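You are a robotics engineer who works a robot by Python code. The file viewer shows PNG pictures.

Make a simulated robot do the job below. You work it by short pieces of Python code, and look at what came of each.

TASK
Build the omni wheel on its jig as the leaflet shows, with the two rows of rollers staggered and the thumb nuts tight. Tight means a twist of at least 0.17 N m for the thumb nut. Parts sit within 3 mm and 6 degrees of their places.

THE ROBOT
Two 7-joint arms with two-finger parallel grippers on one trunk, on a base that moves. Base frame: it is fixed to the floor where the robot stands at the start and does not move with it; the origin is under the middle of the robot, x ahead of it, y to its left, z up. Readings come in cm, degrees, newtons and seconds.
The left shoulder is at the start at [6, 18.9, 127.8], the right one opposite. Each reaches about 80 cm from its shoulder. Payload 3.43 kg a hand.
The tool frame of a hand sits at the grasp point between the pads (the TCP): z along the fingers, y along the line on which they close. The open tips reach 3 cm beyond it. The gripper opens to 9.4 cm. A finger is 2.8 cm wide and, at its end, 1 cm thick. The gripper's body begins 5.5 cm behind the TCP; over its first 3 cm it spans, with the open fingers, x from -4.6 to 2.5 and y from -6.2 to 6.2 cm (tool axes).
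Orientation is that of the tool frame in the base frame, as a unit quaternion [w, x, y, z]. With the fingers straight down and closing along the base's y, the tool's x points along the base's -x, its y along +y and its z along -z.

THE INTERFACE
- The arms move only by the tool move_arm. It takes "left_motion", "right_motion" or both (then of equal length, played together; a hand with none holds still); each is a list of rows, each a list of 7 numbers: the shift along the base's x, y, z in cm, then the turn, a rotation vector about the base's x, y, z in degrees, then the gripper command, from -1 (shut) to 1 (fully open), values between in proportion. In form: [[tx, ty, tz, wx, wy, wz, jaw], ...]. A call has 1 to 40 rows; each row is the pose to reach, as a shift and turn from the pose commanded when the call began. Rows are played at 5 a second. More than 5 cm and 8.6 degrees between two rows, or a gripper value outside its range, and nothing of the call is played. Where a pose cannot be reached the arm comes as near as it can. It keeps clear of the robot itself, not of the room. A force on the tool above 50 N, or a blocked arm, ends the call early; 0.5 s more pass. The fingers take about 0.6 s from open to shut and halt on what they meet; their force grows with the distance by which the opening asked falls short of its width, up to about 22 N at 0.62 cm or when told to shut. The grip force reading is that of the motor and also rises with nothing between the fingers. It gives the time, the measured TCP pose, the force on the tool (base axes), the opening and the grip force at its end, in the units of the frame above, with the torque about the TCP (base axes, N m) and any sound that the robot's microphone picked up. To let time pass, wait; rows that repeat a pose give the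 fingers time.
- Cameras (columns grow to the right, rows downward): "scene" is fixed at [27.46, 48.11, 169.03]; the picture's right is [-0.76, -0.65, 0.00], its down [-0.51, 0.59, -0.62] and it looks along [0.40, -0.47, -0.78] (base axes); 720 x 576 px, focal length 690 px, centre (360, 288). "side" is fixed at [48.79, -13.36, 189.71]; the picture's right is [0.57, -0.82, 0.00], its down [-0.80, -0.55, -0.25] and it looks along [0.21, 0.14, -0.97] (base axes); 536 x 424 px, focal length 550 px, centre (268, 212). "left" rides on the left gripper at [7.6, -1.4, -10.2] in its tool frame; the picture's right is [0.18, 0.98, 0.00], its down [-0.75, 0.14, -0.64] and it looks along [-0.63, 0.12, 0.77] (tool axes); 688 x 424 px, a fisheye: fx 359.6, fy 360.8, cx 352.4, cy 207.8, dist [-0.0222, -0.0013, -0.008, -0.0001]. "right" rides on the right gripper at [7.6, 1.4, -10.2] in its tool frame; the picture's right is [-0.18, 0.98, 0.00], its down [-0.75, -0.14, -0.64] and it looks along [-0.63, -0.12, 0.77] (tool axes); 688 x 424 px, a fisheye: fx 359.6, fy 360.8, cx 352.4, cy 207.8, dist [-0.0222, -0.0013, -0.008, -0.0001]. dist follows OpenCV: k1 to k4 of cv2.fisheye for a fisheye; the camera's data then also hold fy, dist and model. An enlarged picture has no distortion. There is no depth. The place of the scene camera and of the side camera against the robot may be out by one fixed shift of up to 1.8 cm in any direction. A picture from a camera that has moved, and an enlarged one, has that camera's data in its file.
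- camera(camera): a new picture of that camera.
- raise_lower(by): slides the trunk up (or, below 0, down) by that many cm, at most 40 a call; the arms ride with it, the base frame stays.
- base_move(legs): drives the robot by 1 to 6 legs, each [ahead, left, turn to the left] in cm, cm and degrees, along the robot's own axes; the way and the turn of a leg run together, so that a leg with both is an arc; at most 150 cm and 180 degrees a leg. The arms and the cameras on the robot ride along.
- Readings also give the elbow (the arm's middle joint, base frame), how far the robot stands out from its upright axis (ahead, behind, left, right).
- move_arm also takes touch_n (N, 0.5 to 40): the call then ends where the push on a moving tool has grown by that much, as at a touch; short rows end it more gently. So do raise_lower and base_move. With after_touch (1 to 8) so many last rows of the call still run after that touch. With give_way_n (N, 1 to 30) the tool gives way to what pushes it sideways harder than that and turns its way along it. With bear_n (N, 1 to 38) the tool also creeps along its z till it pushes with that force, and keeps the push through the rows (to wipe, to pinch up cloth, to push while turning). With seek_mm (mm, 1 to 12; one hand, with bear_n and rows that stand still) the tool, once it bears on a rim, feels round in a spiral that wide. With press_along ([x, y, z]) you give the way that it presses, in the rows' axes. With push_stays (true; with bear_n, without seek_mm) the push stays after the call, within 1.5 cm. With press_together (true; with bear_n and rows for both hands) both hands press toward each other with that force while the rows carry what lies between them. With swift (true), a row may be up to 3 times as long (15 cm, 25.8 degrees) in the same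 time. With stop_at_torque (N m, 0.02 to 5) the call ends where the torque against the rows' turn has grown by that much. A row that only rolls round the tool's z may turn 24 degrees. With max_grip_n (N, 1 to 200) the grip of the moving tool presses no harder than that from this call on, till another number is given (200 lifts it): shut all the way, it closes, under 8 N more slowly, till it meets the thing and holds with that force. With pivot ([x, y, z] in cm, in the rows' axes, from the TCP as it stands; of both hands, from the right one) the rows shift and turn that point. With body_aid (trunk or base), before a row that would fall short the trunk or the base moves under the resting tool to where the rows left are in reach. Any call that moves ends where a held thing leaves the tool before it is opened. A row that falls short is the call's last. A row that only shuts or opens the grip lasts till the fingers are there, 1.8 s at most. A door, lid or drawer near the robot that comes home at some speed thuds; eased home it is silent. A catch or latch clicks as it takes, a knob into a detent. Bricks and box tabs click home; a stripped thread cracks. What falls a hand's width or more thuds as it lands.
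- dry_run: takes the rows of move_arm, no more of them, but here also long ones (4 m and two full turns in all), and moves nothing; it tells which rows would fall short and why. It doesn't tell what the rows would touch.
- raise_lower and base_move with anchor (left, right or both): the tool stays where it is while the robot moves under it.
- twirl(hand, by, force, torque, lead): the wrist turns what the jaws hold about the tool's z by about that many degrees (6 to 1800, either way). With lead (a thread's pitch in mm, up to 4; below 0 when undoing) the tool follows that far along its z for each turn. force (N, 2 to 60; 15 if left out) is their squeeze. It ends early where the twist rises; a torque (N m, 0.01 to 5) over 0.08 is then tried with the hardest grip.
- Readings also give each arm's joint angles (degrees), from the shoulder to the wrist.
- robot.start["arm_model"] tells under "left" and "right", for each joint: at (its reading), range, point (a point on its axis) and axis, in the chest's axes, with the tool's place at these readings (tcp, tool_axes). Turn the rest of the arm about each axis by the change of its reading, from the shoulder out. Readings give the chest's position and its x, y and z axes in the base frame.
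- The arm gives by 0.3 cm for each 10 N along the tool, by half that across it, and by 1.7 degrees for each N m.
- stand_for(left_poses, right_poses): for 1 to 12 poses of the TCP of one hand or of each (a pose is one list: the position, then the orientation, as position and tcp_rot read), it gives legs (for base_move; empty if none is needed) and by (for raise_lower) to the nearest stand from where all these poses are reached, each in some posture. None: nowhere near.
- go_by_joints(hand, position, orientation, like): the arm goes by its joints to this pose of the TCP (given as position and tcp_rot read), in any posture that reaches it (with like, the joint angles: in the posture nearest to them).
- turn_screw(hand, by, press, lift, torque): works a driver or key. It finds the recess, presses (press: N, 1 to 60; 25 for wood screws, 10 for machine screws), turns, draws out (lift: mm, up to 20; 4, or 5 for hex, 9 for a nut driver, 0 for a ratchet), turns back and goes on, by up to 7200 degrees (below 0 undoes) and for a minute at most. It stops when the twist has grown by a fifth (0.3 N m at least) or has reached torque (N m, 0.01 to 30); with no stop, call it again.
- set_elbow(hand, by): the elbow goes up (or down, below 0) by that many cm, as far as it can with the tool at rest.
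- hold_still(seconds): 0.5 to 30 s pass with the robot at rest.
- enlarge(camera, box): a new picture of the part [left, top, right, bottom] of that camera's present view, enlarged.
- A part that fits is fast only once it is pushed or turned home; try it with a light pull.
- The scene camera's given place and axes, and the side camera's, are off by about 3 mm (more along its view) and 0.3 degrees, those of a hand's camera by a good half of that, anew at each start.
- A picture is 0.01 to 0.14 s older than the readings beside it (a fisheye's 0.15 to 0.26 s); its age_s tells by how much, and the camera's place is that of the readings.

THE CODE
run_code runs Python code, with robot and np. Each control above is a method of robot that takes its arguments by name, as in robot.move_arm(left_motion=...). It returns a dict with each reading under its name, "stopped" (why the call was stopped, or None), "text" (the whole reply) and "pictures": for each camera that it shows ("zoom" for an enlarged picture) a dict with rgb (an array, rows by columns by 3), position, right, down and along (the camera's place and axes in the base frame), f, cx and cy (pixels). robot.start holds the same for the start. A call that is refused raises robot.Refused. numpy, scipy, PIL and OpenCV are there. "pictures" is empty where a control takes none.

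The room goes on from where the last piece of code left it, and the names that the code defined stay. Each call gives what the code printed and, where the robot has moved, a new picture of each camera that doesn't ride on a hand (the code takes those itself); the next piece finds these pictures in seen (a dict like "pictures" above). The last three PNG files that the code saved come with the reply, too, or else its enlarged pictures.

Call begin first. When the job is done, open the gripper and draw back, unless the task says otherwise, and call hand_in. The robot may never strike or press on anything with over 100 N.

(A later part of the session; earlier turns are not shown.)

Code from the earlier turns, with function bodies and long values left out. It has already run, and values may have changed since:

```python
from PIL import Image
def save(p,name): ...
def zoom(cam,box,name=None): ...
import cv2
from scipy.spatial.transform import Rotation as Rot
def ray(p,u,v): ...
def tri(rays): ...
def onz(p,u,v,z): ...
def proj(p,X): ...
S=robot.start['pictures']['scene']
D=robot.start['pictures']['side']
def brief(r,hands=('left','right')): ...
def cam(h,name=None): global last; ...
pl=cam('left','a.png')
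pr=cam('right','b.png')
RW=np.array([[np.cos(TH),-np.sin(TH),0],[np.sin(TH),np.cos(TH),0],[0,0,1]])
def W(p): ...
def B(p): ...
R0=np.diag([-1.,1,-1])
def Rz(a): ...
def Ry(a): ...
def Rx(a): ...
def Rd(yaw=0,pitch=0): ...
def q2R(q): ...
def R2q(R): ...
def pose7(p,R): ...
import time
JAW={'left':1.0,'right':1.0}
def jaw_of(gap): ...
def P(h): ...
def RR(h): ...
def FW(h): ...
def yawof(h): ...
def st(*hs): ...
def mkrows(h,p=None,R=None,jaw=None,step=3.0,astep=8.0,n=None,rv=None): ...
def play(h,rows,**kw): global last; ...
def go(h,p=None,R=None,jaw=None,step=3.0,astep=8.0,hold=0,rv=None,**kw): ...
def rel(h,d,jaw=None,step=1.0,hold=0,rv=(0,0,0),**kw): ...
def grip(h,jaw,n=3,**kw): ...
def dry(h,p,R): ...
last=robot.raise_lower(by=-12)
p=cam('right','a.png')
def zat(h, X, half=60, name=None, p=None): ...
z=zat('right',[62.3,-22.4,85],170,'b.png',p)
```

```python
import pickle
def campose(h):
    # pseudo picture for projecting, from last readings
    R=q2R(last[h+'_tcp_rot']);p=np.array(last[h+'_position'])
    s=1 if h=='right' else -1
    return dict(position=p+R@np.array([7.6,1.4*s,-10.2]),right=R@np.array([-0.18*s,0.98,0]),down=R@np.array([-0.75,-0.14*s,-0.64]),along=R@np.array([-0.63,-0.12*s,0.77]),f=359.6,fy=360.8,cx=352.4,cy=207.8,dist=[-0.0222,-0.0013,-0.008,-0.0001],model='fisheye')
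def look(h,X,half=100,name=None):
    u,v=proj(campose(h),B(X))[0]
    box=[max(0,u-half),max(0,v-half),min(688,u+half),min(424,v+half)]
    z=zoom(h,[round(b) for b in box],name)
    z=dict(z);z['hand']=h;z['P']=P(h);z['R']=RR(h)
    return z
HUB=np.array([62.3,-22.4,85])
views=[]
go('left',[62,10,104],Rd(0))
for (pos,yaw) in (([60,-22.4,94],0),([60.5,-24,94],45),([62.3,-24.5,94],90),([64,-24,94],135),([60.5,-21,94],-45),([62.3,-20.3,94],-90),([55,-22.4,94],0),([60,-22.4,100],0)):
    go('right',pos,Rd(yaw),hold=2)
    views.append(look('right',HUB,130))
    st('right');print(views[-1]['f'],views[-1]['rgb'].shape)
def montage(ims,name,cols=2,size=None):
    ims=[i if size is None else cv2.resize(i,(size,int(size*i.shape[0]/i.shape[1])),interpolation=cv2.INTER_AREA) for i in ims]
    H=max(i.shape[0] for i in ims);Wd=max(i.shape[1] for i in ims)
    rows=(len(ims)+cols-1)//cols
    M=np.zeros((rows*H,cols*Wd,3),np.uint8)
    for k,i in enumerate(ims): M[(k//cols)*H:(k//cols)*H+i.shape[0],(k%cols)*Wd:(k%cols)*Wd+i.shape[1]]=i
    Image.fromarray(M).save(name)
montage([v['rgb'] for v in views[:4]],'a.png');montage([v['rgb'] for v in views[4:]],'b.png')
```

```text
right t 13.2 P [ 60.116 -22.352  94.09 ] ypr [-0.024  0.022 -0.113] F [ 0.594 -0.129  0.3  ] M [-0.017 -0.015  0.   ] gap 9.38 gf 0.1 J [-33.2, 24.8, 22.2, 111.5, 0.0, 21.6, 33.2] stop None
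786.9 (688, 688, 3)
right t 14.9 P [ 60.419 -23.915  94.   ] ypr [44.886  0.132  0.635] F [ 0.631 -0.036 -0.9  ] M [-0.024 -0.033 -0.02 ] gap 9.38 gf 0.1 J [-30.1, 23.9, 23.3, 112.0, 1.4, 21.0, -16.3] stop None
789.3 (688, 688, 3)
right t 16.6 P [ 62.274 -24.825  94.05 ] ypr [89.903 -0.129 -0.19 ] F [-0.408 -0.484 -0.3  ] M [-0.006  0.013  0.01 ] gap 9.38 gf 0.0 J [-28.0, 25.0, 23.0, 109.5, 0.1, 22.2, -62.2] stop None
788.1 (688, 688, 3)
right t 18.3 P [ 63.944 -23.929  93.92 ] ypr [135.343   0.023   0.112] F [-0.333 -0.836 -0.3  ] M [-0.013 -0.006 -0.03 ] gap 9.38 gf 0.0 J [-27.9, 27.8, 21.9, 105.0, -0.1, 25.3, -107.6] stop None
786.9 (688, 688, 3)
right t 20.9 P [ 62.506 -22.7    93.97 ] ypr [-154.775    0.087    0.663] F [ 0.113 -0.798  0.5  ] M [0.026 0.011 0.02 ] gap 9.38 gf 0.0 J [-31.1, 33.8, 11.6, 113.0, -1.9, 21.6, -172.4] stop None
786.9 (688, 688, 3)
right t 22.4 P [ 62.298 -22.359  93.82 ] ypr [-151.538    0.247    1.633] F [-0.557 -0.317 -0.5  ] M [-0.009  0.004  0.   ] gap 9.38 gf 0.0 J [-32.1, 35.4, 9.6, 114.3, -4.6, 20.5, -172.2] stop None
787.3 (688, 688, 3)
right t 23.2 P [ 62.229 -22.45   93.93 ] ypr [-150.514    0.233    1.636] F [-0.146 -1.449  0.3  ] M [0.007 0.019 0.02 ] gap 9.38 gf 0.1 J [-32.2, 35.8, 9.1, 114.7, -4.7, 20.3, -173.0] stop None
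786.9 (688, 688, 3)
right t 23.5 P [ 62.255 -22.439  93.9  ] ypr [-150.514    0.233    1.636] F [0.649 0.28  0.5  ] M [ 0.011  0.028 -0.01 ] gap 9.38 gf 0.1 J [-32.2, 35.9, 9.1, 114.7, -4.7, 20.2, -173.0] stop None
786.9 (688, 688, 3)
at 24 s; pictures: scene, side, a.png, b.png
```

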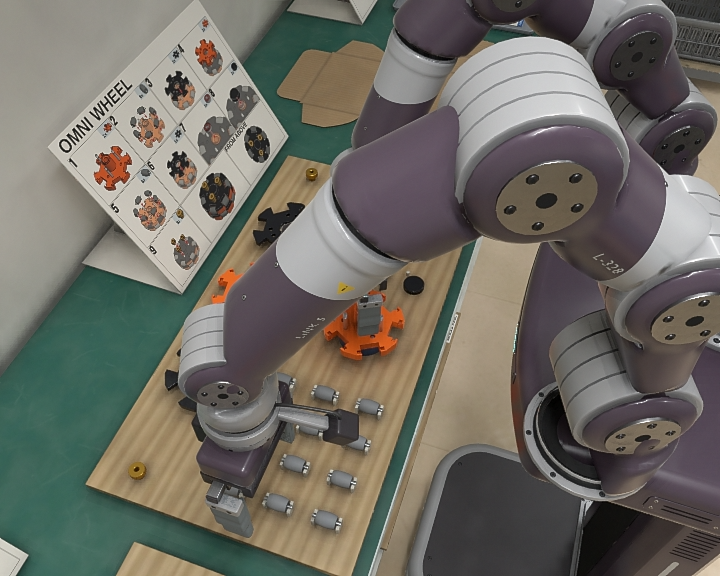

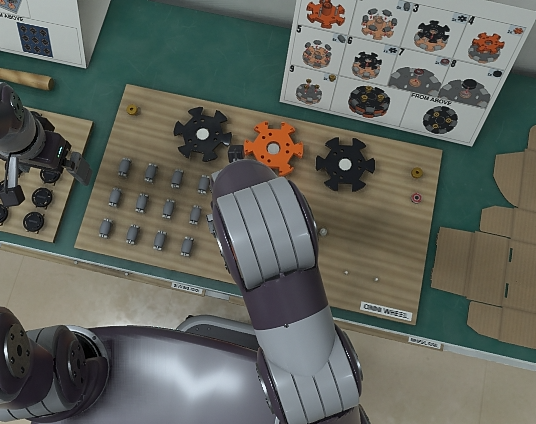

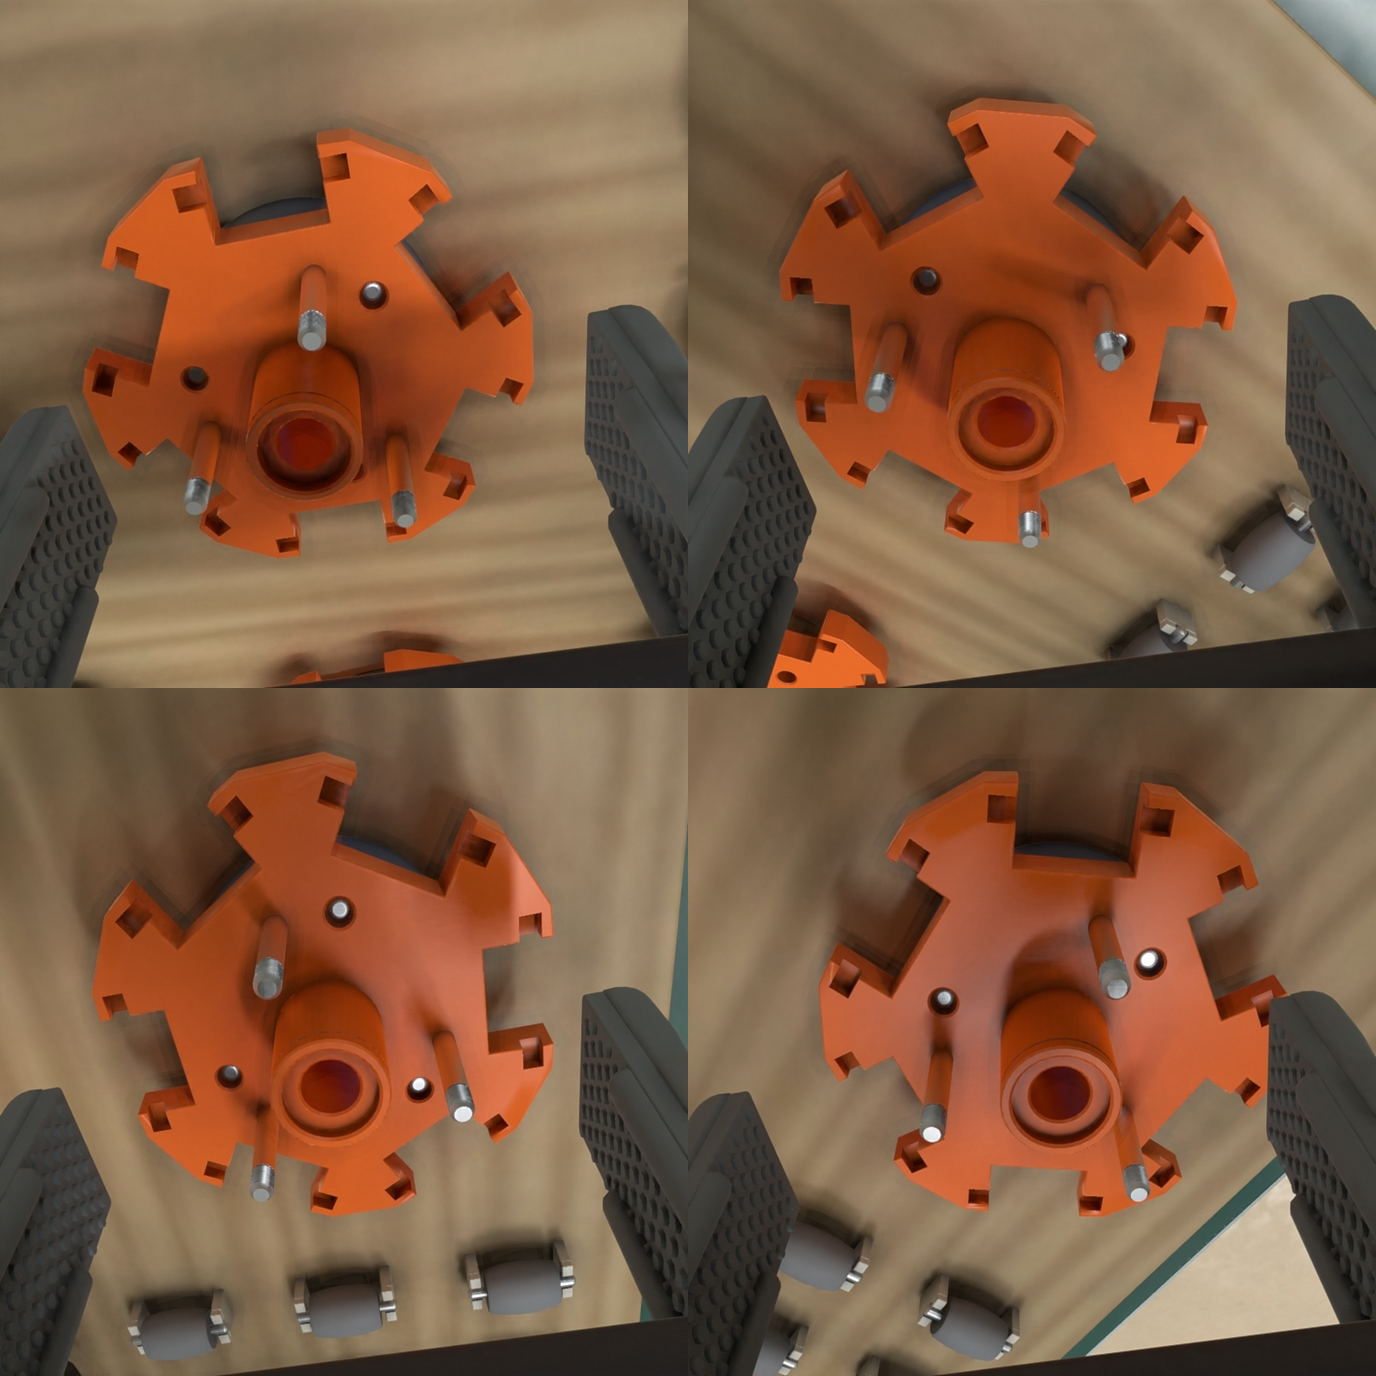

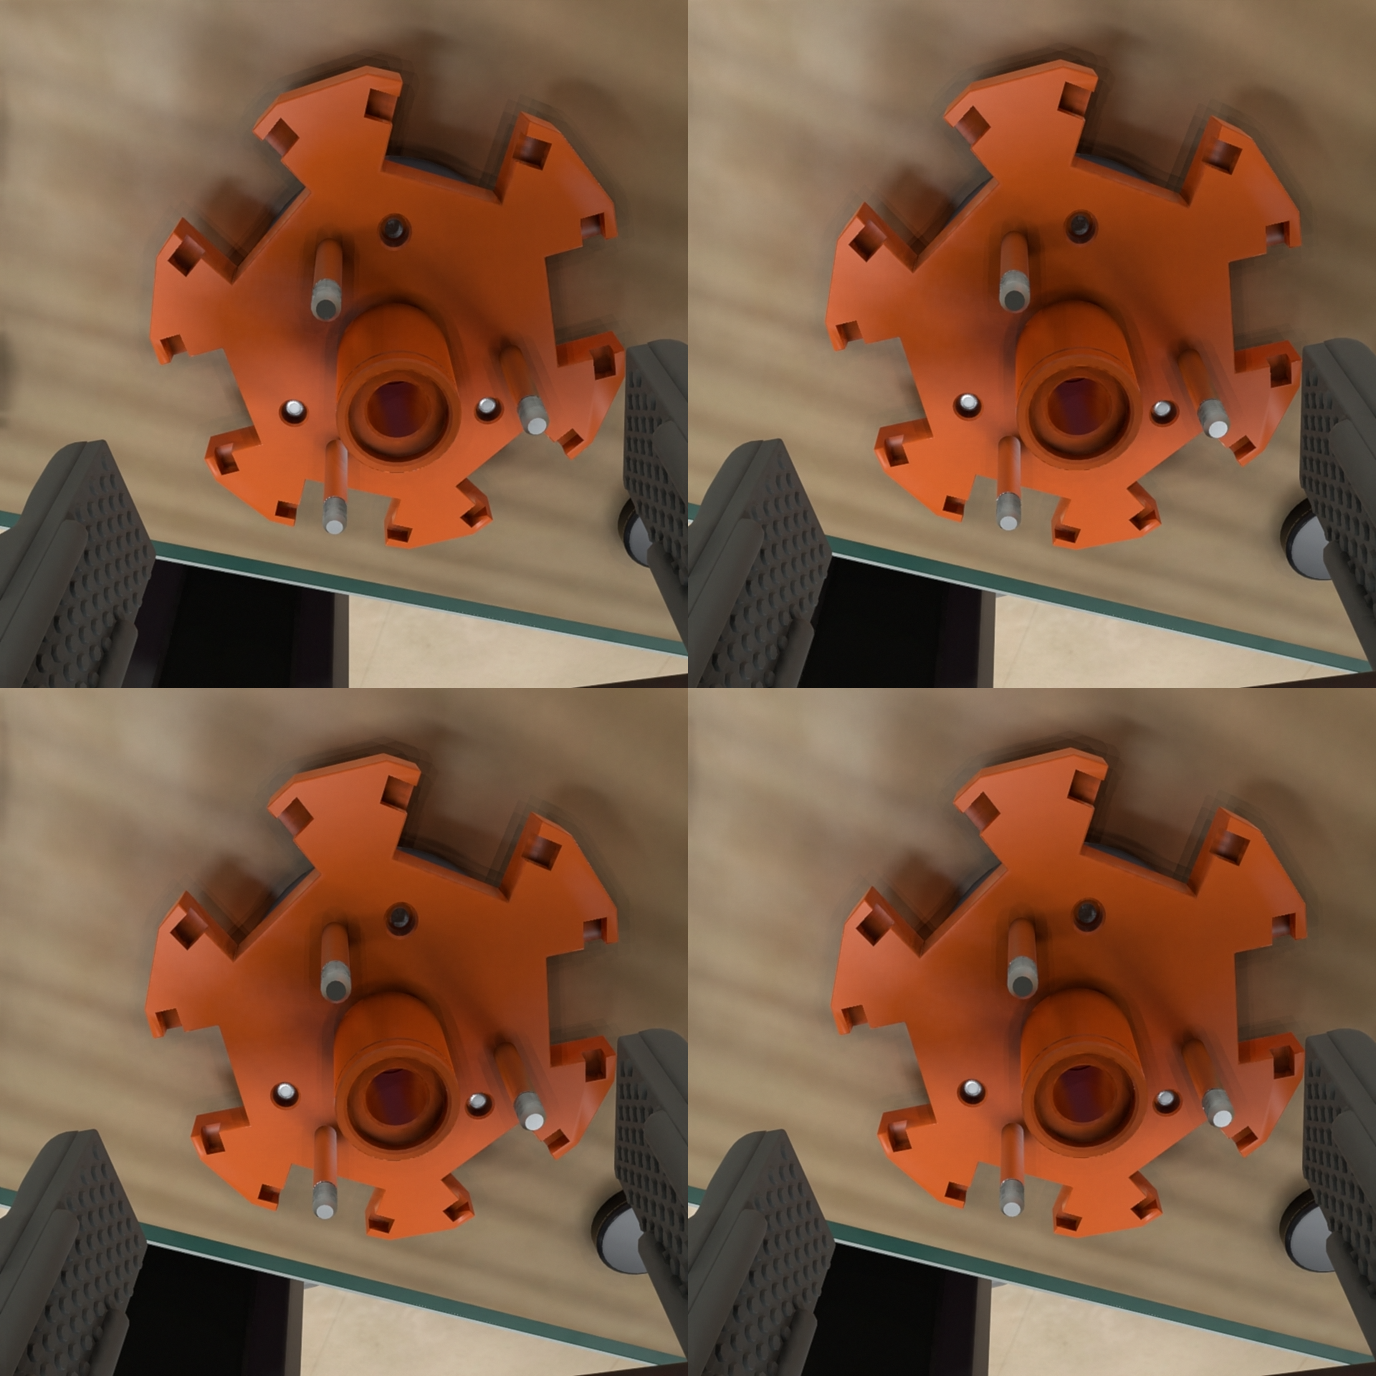

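```python
def uyaw(h):
    J=last[h+'_joint angles']
    yj=(J[0]+J[6]) if h=='left' else (-J[0]-J[6])
    y=yawof(h)[0]
    return y+360*round((yj-y)/360)
def yrows(h,p,yaw,pitch=0,roll=0,jaw=None,step=3.0,astep=8.0,n=None):
    p0=P(h);Rc=RR(h);dy=yaw-uyaw(h)
    Rt=Rz(yaw)@Ry(pitch)@Rx(roll)@R0
    e=Rot.from_matrix(Rz(-dy)@Rt@Rc.T).as_rotvec(degrees=True)
    dp=np.zeros(3) if p is None else np.array(p,float)-p0
    j=JAW[h] if jaw is None else jaw
    if n is None: n=int(max(1,np.ceil(np.linalg.norm(dp)/step),np.ceil(np.hypot(abs(dy)+abs(e[2]),np.linalg.norm(e[:2]))/astep)))
    rows=[]
    for k in range(1,n+1):
        s=k/n
        rv=Rot.from_matrix(Rz(dy*s)@Rot.from_rotvec(e*s,degrees=True).as_matrix()).as_rotvec(degrees=True)
        rows.append([float(x) for x in list(B(dp*s))+list(B(rv))]+[float(j)])
    return rows
def gy(h,p,yaw,pitch=0,roll=0,jaw=None,step=3.0,astep=8.0,hold=1,**kw):
    rows=yrows(h,p,yaw,pitch,roll,jaw,step,astep)
    rows+=[rows[-1]]*hold
    return play(h,rows[:40],**kw)
def fine(h,p,yaw,pitch=0,roll=0,tol=0.04,atol=0.25,it=3,**kw):
    for i in range(it):
        e=np.linalg.norm(P(h)-np.array(p));Rt=Rz(yaw)@Ry(pitch)@Rx(roll)@R0
        a=np.degrees(Rot.from_matrix(Rt@RR(h).T).magnitude())
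        if e<tol and a<atol: break
        gy(h,p,yaw,pitch,roll,hold=2,**kw)
        if last['stopped']: break
views=views[:5]
for (pos,yaw) in (([55,-22.4,94],0),([60,-22.4,100],0),([60.5,-21,94],-45),([62.3,-20.3,94],-90)):
    gy('right',pos,yaw,hold=2);st('right');fine('right',pos,yaw)
    views.append(look('right',HUB,130))
    st('right')
montage([v['rgb'] for v in views[5:]],'b.png')
obs={'A':[(311,340),(423,361),(463,425),(451,506),(334,526)],'B':[(194,505),(188,402),(267,303),(429,301),(536,425)],'C':[(405,519),(342,540),(262,506),(243,446),(325,309)]}
for k,o in obs.items():
    X,e=tri([ray(v,*u) for v,u in zip(views,o)]);print(k,W(X),np.array(e))
```

```text
right t 29.4 P [ 55.007 -22.342  94.   ] ypr [ 0.2    0.2   -0.428] F [ 0.372 -0.148  0.2  ] M [ 0.004 -0.045  0.03 ] gap 9.38 gf 0.1 J [-38.7, 26.3, 17.5, 123.5, -0.6, 13.0, 39.0] stop None
right t 31.6 P [ 55.128 -22.282  94.04 ] ypr [-0.27  -0.161 -0.38 ] F [-1.282  0.295  0.6  ] M [ 0.002 -0.022  0.01 ] gap 9.38 gf 0.0 J [-39.0, 26.4, 17.5, 123.4, -1.5, 12.8, 40.7] stop None
right t 32.7 P [ 59.865 -22.467  99.94 ] ypr [0.201 0.225 0.044] F [ 1.337  0.114 -0.5  ] M [0.   0.   0.01] gap 9.38 gf 0.1 J [-33.2, 23.1, 10.8, 118.2, 0.4, 27.9, 32.6] stop None
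right t 34.8 P [ 60.002 -22.285 100.03 ] ypr [ 0.201 -0.247  0.069] F [ 0.038 -0.446 -0.2  ] M [0.017 0.015 0.02 ] gap 9.38 gf 0.1 J [-33.4, 23.2, 10.8, 117.9, -0.1, 27.9, 33.1] stop None
right t 36.5 P [ 60.491 -21.166  94.06 ] ypr [-45.466   0.266  -0.407] F [ 0.446  0.038 -0.2  ] M [-0.026 -0.011  0.02 ] gap 9.38 gf 0.2 J [-34.6, 32.1, 14.8, 112.8, 0.5, 20.6, 79.5] stop None
right t 38.6 P [ 60.435 -20.982  94.07 ] ypr [-45.242   0.561  -0.117] F [ 0.631 -0.036 -0.6  ] M [ 0.024 -0.02   0.   ] gap 9.38 gf 0.0 J [-34.5, 31.9, 14.9, 113.0, 1.4, 20.3, 78.1] stop None
right t 40.3 P [ 62.322 -20.27   94.03 ] ypr [-89.938  -0.254   0.034] F [ 0.111  0.279 -1.   ] M [-0.009  0.004 -0.01 ] gap 9.38 gf 0.0 J [-34.0, 34.2, 14.1, 108.6, -0.2, 23.0, 123.9] stop None
right t 42.4 P [ 62.246 -20.379  94.05 ] ypr [-89.684  -0.126   0.223] F [-0.929  0.37  -0.1  ] M [-0.03 -0.02 -0.01] gap 9.38 gf 0.0 J [-34.0, 34.0, 14.2, 108.8, -0.6, 22.6, 124.2] stop None
A [ 59.296 -22.771  88.443] [0.152 0.09  0.014 0.074 0.095]
B [ 63.015 -26.443  88.441] [0.116 0.084 0.073 0.045 0.126]
C [ 64.344 -21.388  88.438] [0.127 0.093 0.021 0.011 0.125]
at 42 s; pictures: scene, side, b.png
```

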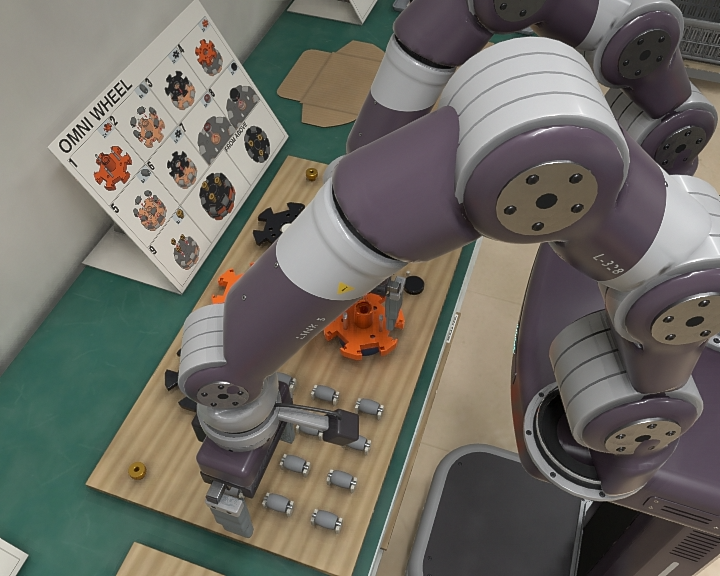

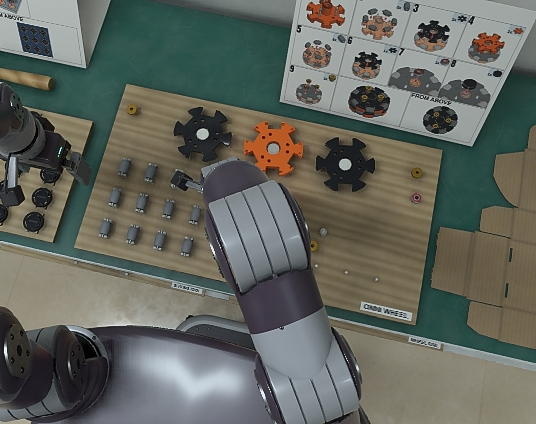

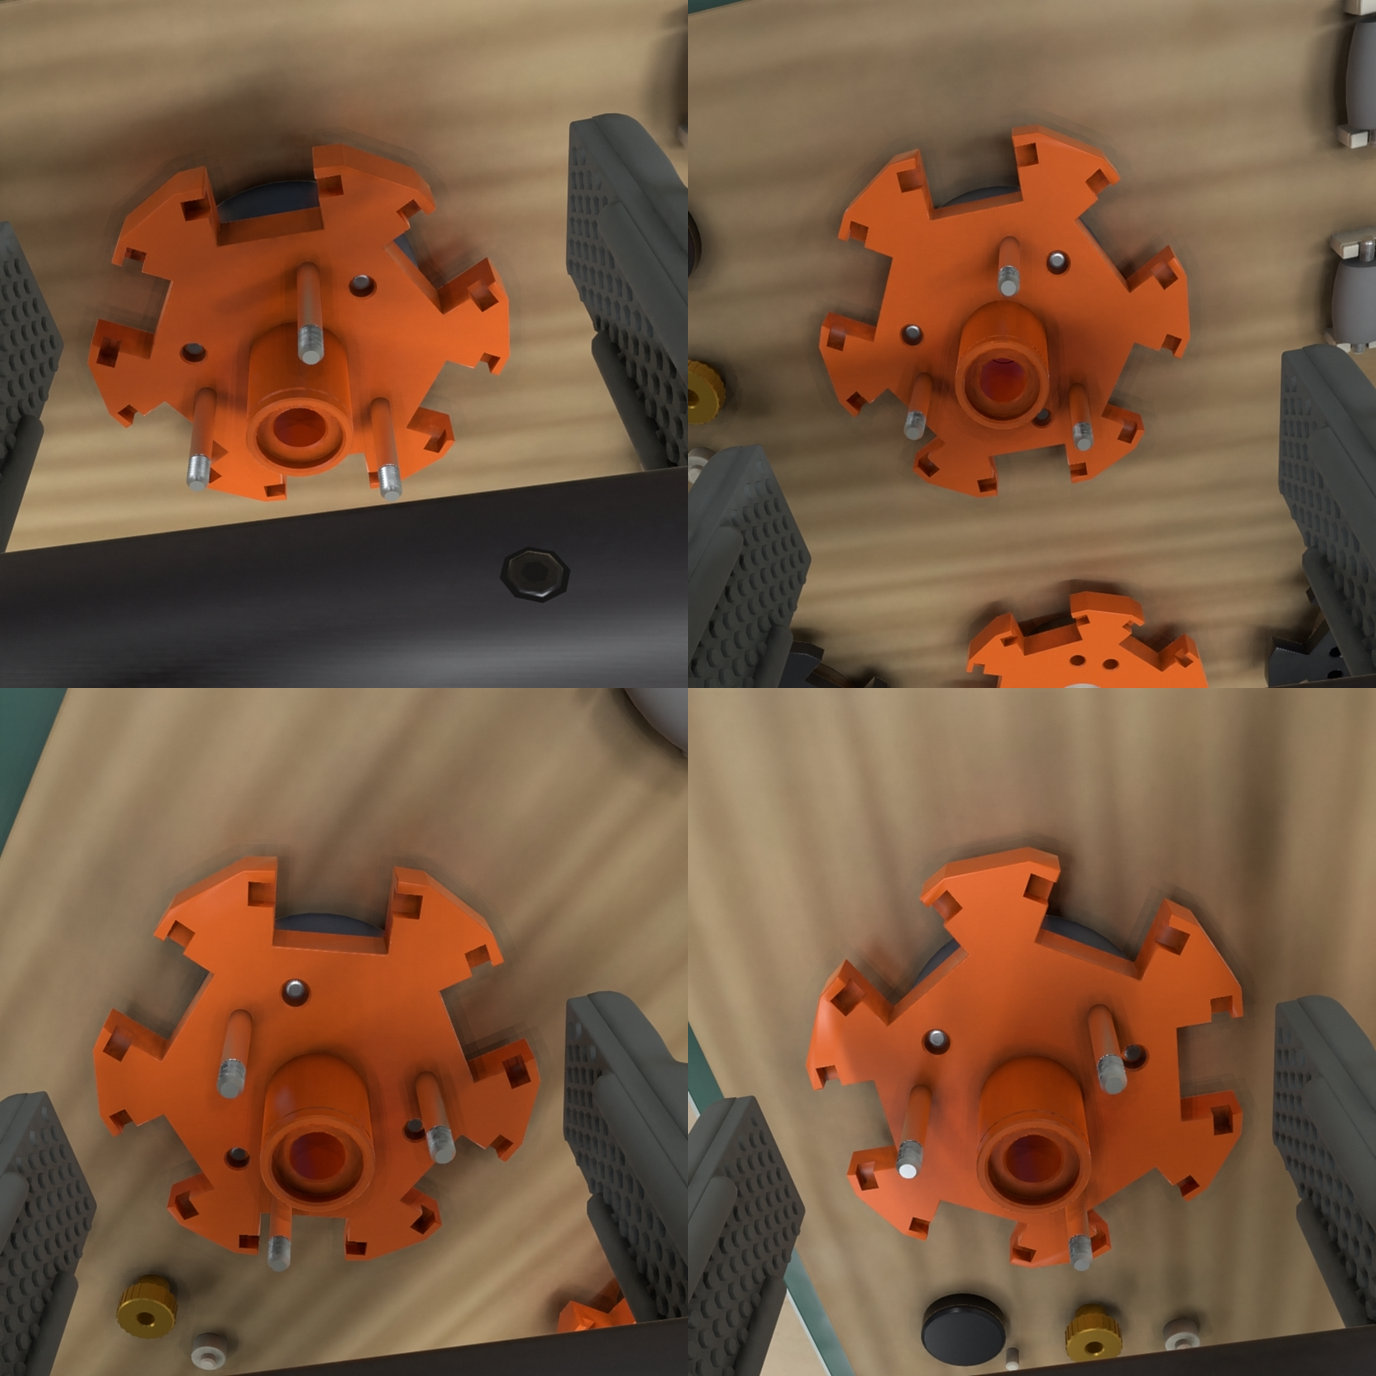

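```python
from scipy.optimize import least_squares
obs['A']+= [(312,356),(320,288),(229,401),(219,482)]
obs['B']+= [(197,483),(225,432),(278,575),(394,574)]
obs['C']+= [(392,492),(396,443),(443,466),(426,397)]
CAL={'left':np.zeros(6),'right':np.zeros(6)}
def camW(v,cal=None):
    # corrected camera in work frame: (o, M with columns right, down, along)
    if cal is None: cal=CAL.get(v.get('hand'),np.zeros(6))
    M=RW.T@np.stack([v['right'],v['down'],v['along']],1)
    o=W(v['position'])+M@cal[:3]
    M=M@Rot.from_rotvec(cal[3:6],degrees=True).as_matrix()
    if 'dw' in v: o=o+v['dw']
    return o,M
def pj(v,X,cal=None):
    o,M=camW(v,cal);c=(np.atleast_2d(X)-o)@M
    return np.stack([v['cx']+v['f']*c[:,0]/c[:,2],v['cy']+v['f']*c[:,1]/c[:,2]],1)
def rayW(v,u,w):
    o,M=camW(v);d=M@np.array([(u-v['cx'])/v['f'],(w-v['cy'])/v['f'],1]);return o,d/np.linalg.norm(d)
def atz(v,u,w,z):
    o,d=rayW(v,u,w);return o+d*(z-o[2])/d[2]
def res(x):
    out=[]
    for i,k in enumerate('ABC'):
        for v,u in zip(views,obs[k]): out+=list(pj(v,x[6+3*i:9+3*i],x[:6])[0]-u)
    return np.r_[out,x[:3]/0.2,x[3:6]/0.2]
sol=least_squares(res,np.r_[np.zeros(6),59.3,-22.8,88.4,63,-26.4,88.4,64.3,-21.4,88.4])
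print(sol.x);print(sol.fun[:-6].reshape(3,-1))
CAL['right']=sol.x[:6].copy()
def ortho(v,c,z,half=8,ppc=50):
    n=int(2*half*ppc);g=(np.arange(n)+0.5)/ppc-half
    tt,nn=np.meshgrid(c[1]-g,c[0]-g)     # up = +n, left = +t
    uv=pj(v,np.stack([nn.ravel(),tt.ravel(),np.full(n*n,z)],1)).astype(np.float32)
    return cv2.remap(v['rgb'],uv[:,0].reshape(n,n),uv[:,1].reshape(n,n),cv2.INTER_CUBIC)
C0=sol.x[6:].reshape(3,3).mean(0);print(C0)
print(tri([rayW(views[0],219,245),rayW(views[5],218,246),rayW(views[2],1,1)][:2]))
print(tri([rayW(views[0],372,295),rayW(views[2],419,401),rayW(views[7],295,305),rayW(views[8],249,354)]))
print(views[0]['position'],views[0]['right'])
```

```text
[  0.098   0.065  -0.144  -0.07   -0.534  -0.284  59.325 -22.744  88.553  63.051 -26.448  88.558  64.386 -21.371  88.544]
[[-0.917 -2.652  0.754  4.768  2.368  0.742 -1.115  0.977 -0.96  -1.119 -3.344 -1.953 -1.864 -1.327 -0.896  2.256  3.986 -1.866]
 [-0.347 -0.419  2.38   4.035  1.629 -3.535  0.605  0.635 -1.334 -1.125  0.943 -1.483 -2.363  0.167 -0.224  2.174  2.105  0.018]
 [ 0.011 -1.817  1.155  3.514  1.616 -0.55   1.658 -1.419 -2.558 -1.467 -0.221  0.12  -2.024  1.139 -2.71   2.788  0.924 -1.745]]
[ 62.254 -23.521  88.552]
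(array([ 58.266, -24.955,  84.668]), [0.048333185498328886, 0.04833318549833461])
(array([ 60.11 , -21.38 ,  84.737]), [0.059789123427629945, 0.10777668624388398, 0.07145232045747625, 0.11038761475500318])
[ 56.59  -0.08 104.18] [-0.19   0.982 -0.001]
at 42 s; pictures: none, as the robot has not moved
```

```python
def grid(im,half,ppc,step=1):
    im=im.copy();n=im.shape[0]
    for k in range(-int(half),int(half)+1,step):
        x=int(round((k+half)*ppc))
        ov=im.copy();cv2.line(ov,(x,0),(x,n),(0,255,255),1);cv2.line(ov,(0,x),(n,x),(0,255,255),1)
        im=cv2.addWeighted(ov,0.35,im,0.65,0)
    return im
o=ortho(views[6],C0,84.7,7,70);Image.fromarray(grid(o,7,70)).save('a.png')
o=ortho(views[3],C0,84.7,7,70);Image.fromarray(grid(o,7,70)).save('b.png')
```

```text
at 42 s; pictures: a.png, b.png
```

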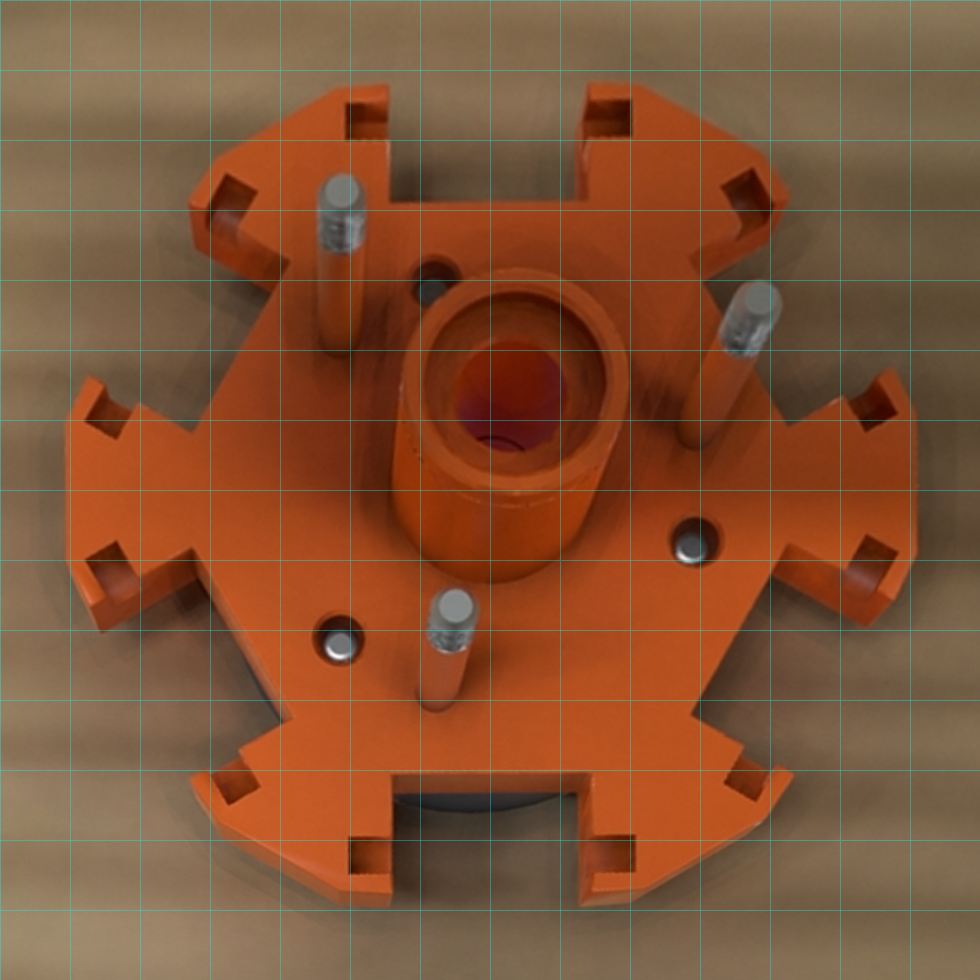

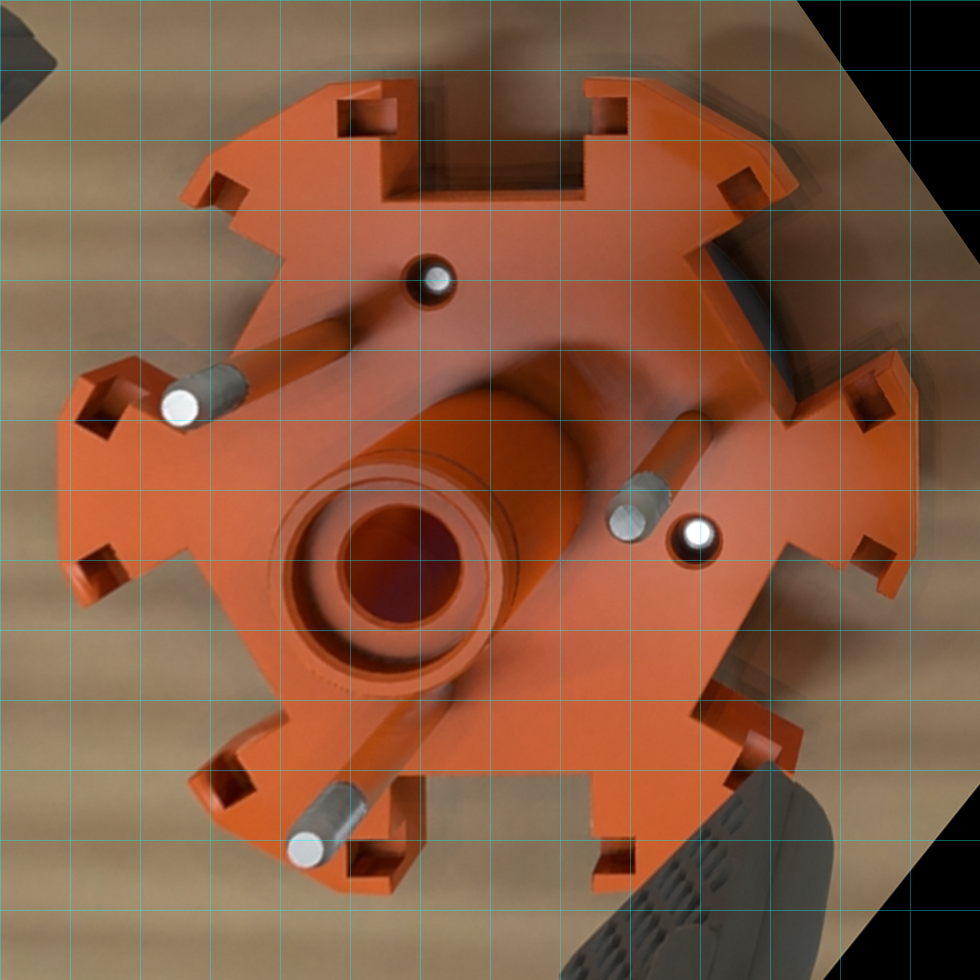

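```python
from scipy import ndimage as ndi
from scipy.optimize import minimize
SH=dict(rin=4.08,hw=1.43,rs=5.27,sw=0.26,sl=2.05,ro=5.75,rsp=6.05,rh=3.03,hr=0.37,rc=1.45)
def seg(a,b,ds=0.08,trim=0.05):
    a=np.array(a,float);b=np.array(b,float);L=np.linalg.norm(b-a);t=(b-a)/L
    n=max(2,int(L/ds));s=np.linspace(trim,L-trim,n)
    return a+s[:,None]*t,np.tile(t,(n,1))
def circ(c,r,n=24):
    a=np.arange(n)*2*np.pi/n
    return np.array(c,float)+r*np.stack([np.cos(a),np.sin(a),0*a],1),np.stack([-np.sin(a),np.cos(a),0*a],1)
def segn(a,b,n):
    a=np.array(a,float);b=np.array(b,float);t=(b-a)/np.linalg.norm(b-a)
    s=(np.arange(n)+1)/(n+1)
    return a+s[:,None]*(b-a),np.tile(t,(n,1))
def plate_model(sh,slots=True,holes=(15,135,255),centre=False):
    Ps=[];Ts=[]
    base=[segn([sh['rin'],-sh['hw'],0],[sh['rin'],sh['hw'],0],24)]
    for s in (1,-1):
        h=s*sh['hw']
        if slots:
            base.append(segn([sh['rin'],h,0],[sh['rs']-sh['sw'],h,0],10))
            base.append(segn([sh['rs']-sh['sw'],h,0],[sh['rs']-sh['sw'],s*sh['sl'],0],7))
            base.append(segn([sh['rs']+sh['sw'],h,0],[sh['rs']+sh['sw'],s*sh['sl'],0],7))
            base.append(segn([sh['rs']-sh['sw'],s*sh['sl'],0],[sh['rs']+sh['sw'],s*sh['sl'],0],7))
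        else:
            base.append(segn([sh['rin'],h,0],[sh['ro'],h,0],18))
        base.append(segn([sh['ro'],h,0],[sh['ro'],s*2.05,0],5))
    for k in range(6):
        R=Rz(60*k)
        for p,t in base: Ps.append(p@R.T);Ts.append(t@R.T)
        p,t=segn([sh['rsp'],-0.9,0],[sh['rsp'],0.9,0],12);R=Rz(60*k+30);Ps.append(p@R.T);Ts.append(t@R.T)
    for a in holes:
        p,t=circ(Rz(a)@np.array([sh['rh'],0,0]),sh['hr'],20);Ps.append(p);Ts.append(t)
    if centre:
        p,t=circ([0,0,0],sh['rc'],60);Ps.append(p);Ts.append(t)
    return np.vstack(Ps),np.vstack(Ts)
def grads(v,sig=1.0):
    key='g%.1f'%sig
    if key not in v:
        im=np.sqrt(v['rgb'].astype(np.float32)+4)*16
        im=cv2.GaussianBlur(im,(0,0),sig)
        v[key]=(cv2.Sobel(im,cv2.CV_32F,1,0,ksize=3)/8,cv2.Sobel(im,cv2.CV_32F,0,1,ksize=3)/8)
    return v[key]
def samp(im,uv):
    x=np.clip(uv[:,0],0,im.shape[1]-1.001);y=np.clip(uv[:,1],0,im.shape[0]-1.001)
    x0=x.astype(int);y0=y.astype(int);a=(x-x0)[:,None];b=(y-y0)[:,None]
    return im[y0,x0]*(1-a)*(1-b)+im[y0,x0+1]*a*(1-b)+im[y0+1,x0]*(1-a)*b+im[y0+1,x0+1]*a*b
def escore(v,X,T,sig=1.0,cal=None,sat=6.0):
    uv=pj(v,X,cal);d=pj(v,X+0.01*T,cal)-uv;d/=np.linalg.norm(d,axis=1)[:,None]+1e-12
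    gx,gy_=grads(v,sig);a=samp(gx,uv);b=samp(gy_,uv)
    gn=np.linalg.norm(-a*d[:,1:2]+b*d[:,0:1],axis=1);gt=np.linalg.norm(a*d[:,0:1]+b*d[:,1:2],axis=1)
    g=np.maximum(gn-0.7*gt,0)*sig
    ok=(uv[:,0]>2)&(uv[:,1]>2)&(uv[:,0]<v['rgb'].shape[1]-3)&(uv[:,1]<v['rgb'].shape[0]-3)
    return float(np.mean(ok*g/(g+sat)))
def place(M,c,yaw):
    R=Rz(yaw);return M[0]@R.T+np.array(c),M[1]@R.T
def nm(f,x0,steps,xatol=1e-3,maxfev=1500):
    x0=np.array(x0,float);steps=np.array(steps,float)
    r=minimize(lambda y:f(x0+y*steps),np.zeros(len(x0)),method='Nelder-Mead',options=dict(initial_simplex=np.vstack([np.zeros(len(x0)),np.eye(len(x0))]),xatol=0.02,fatol=1e-5,maxfev=maxfev))
    return x0+r.x*steps,-r.fun
def fitplate(v,M,c,yaw,freez=False,sigs=(3.0,1.5,1.0)):
    x=np.array([c[0],c[1],yaw,c[2]])
    for sig in sigs:
        if freez and sig<2: x,s=nm(lambda y:-escore(v,*place(M,[y[0],y[1],y[3]],y[2]),sig),x,np.array([.03,.03,.4,.08])*sig)
        else:
            y,s=nm(lambda y:-escore(v,*place(M,[y[0],y[1],x[3]],y[2]),sig),x[:3],np.array([.03,.03,.4])*sig);x[:3]=y
    return np.array([x[0],x[1],x[3]]),x[2],s
def draw(v,X,col=(0,255,0),im=None,scale=1):
    if im is None: im=cv2.resize(v['rgb'],None,fx=scale,fy=scale,interpolation=cv2.INTER_CUBIC)
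    for u,w in pj(v,X):
        x=int(round((u+0.5)*scale-0.5));y=int(round((w+0.5)*scale-0.5))
        if 0<=x<im.shape[1] and 0<=y<im.shape[0]: cv2.circle(im,(x,y),1 if scale>1 else 0,col,-1)
    return im
MH=plate_model(SH)
t0=time.time()
fits=[fitplate(v,MH,[C0[0],C0[1],84.7],0.6,True) for v in views]
for f in fits: print(f)
print(time.time()-t0)
Image.fromarray(draw(views[0],place(MH,*fits[0][:2])[0],scale=2)).save('a.png')
```

```text
(array([ 62.298, -23.563,  84.823]), np.float64(0.017222318710795853), np.float64(0.6553023568064318))
(array([ 62.232, -23.643,  84.755]), np.float64(0.30763126700190807), np.float64(0.6211304606097223))
(array([ 62.367, -23.534,  84.783]), np.float64(0.14162529714776767), np.float64(0.6911417746731731))
(array([ 62.332, -23.529,  84.845]), np.float64(0.5901299270986106), np.float64(0.6616198161710449))
(array([ 62.245, -23.508,  84.812]), np.float64(-0.09478770869863669), np.float64(0.6710474276387867))
(array([ 62.205, -23.6  ,  84.947]), np.float64(-0.2587819225256004), np.float64(0.5689667701129119))
(array([ 62.291, -23.53 ,  84.694]), np.float64(0.3505485589043196), np.float64(0.681300010438729))
(array([ 62.173, -23.418,  84.917]), np.float64(0.0368960478245466), np.float64(0.662175619926292))
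(array([ 62.151, -23.456,  84.935]), np.float64(0.0385218745919172), np.float64(0.6421704971625668))
1.2705433368682861
at 42 s; pictures: a.png
```

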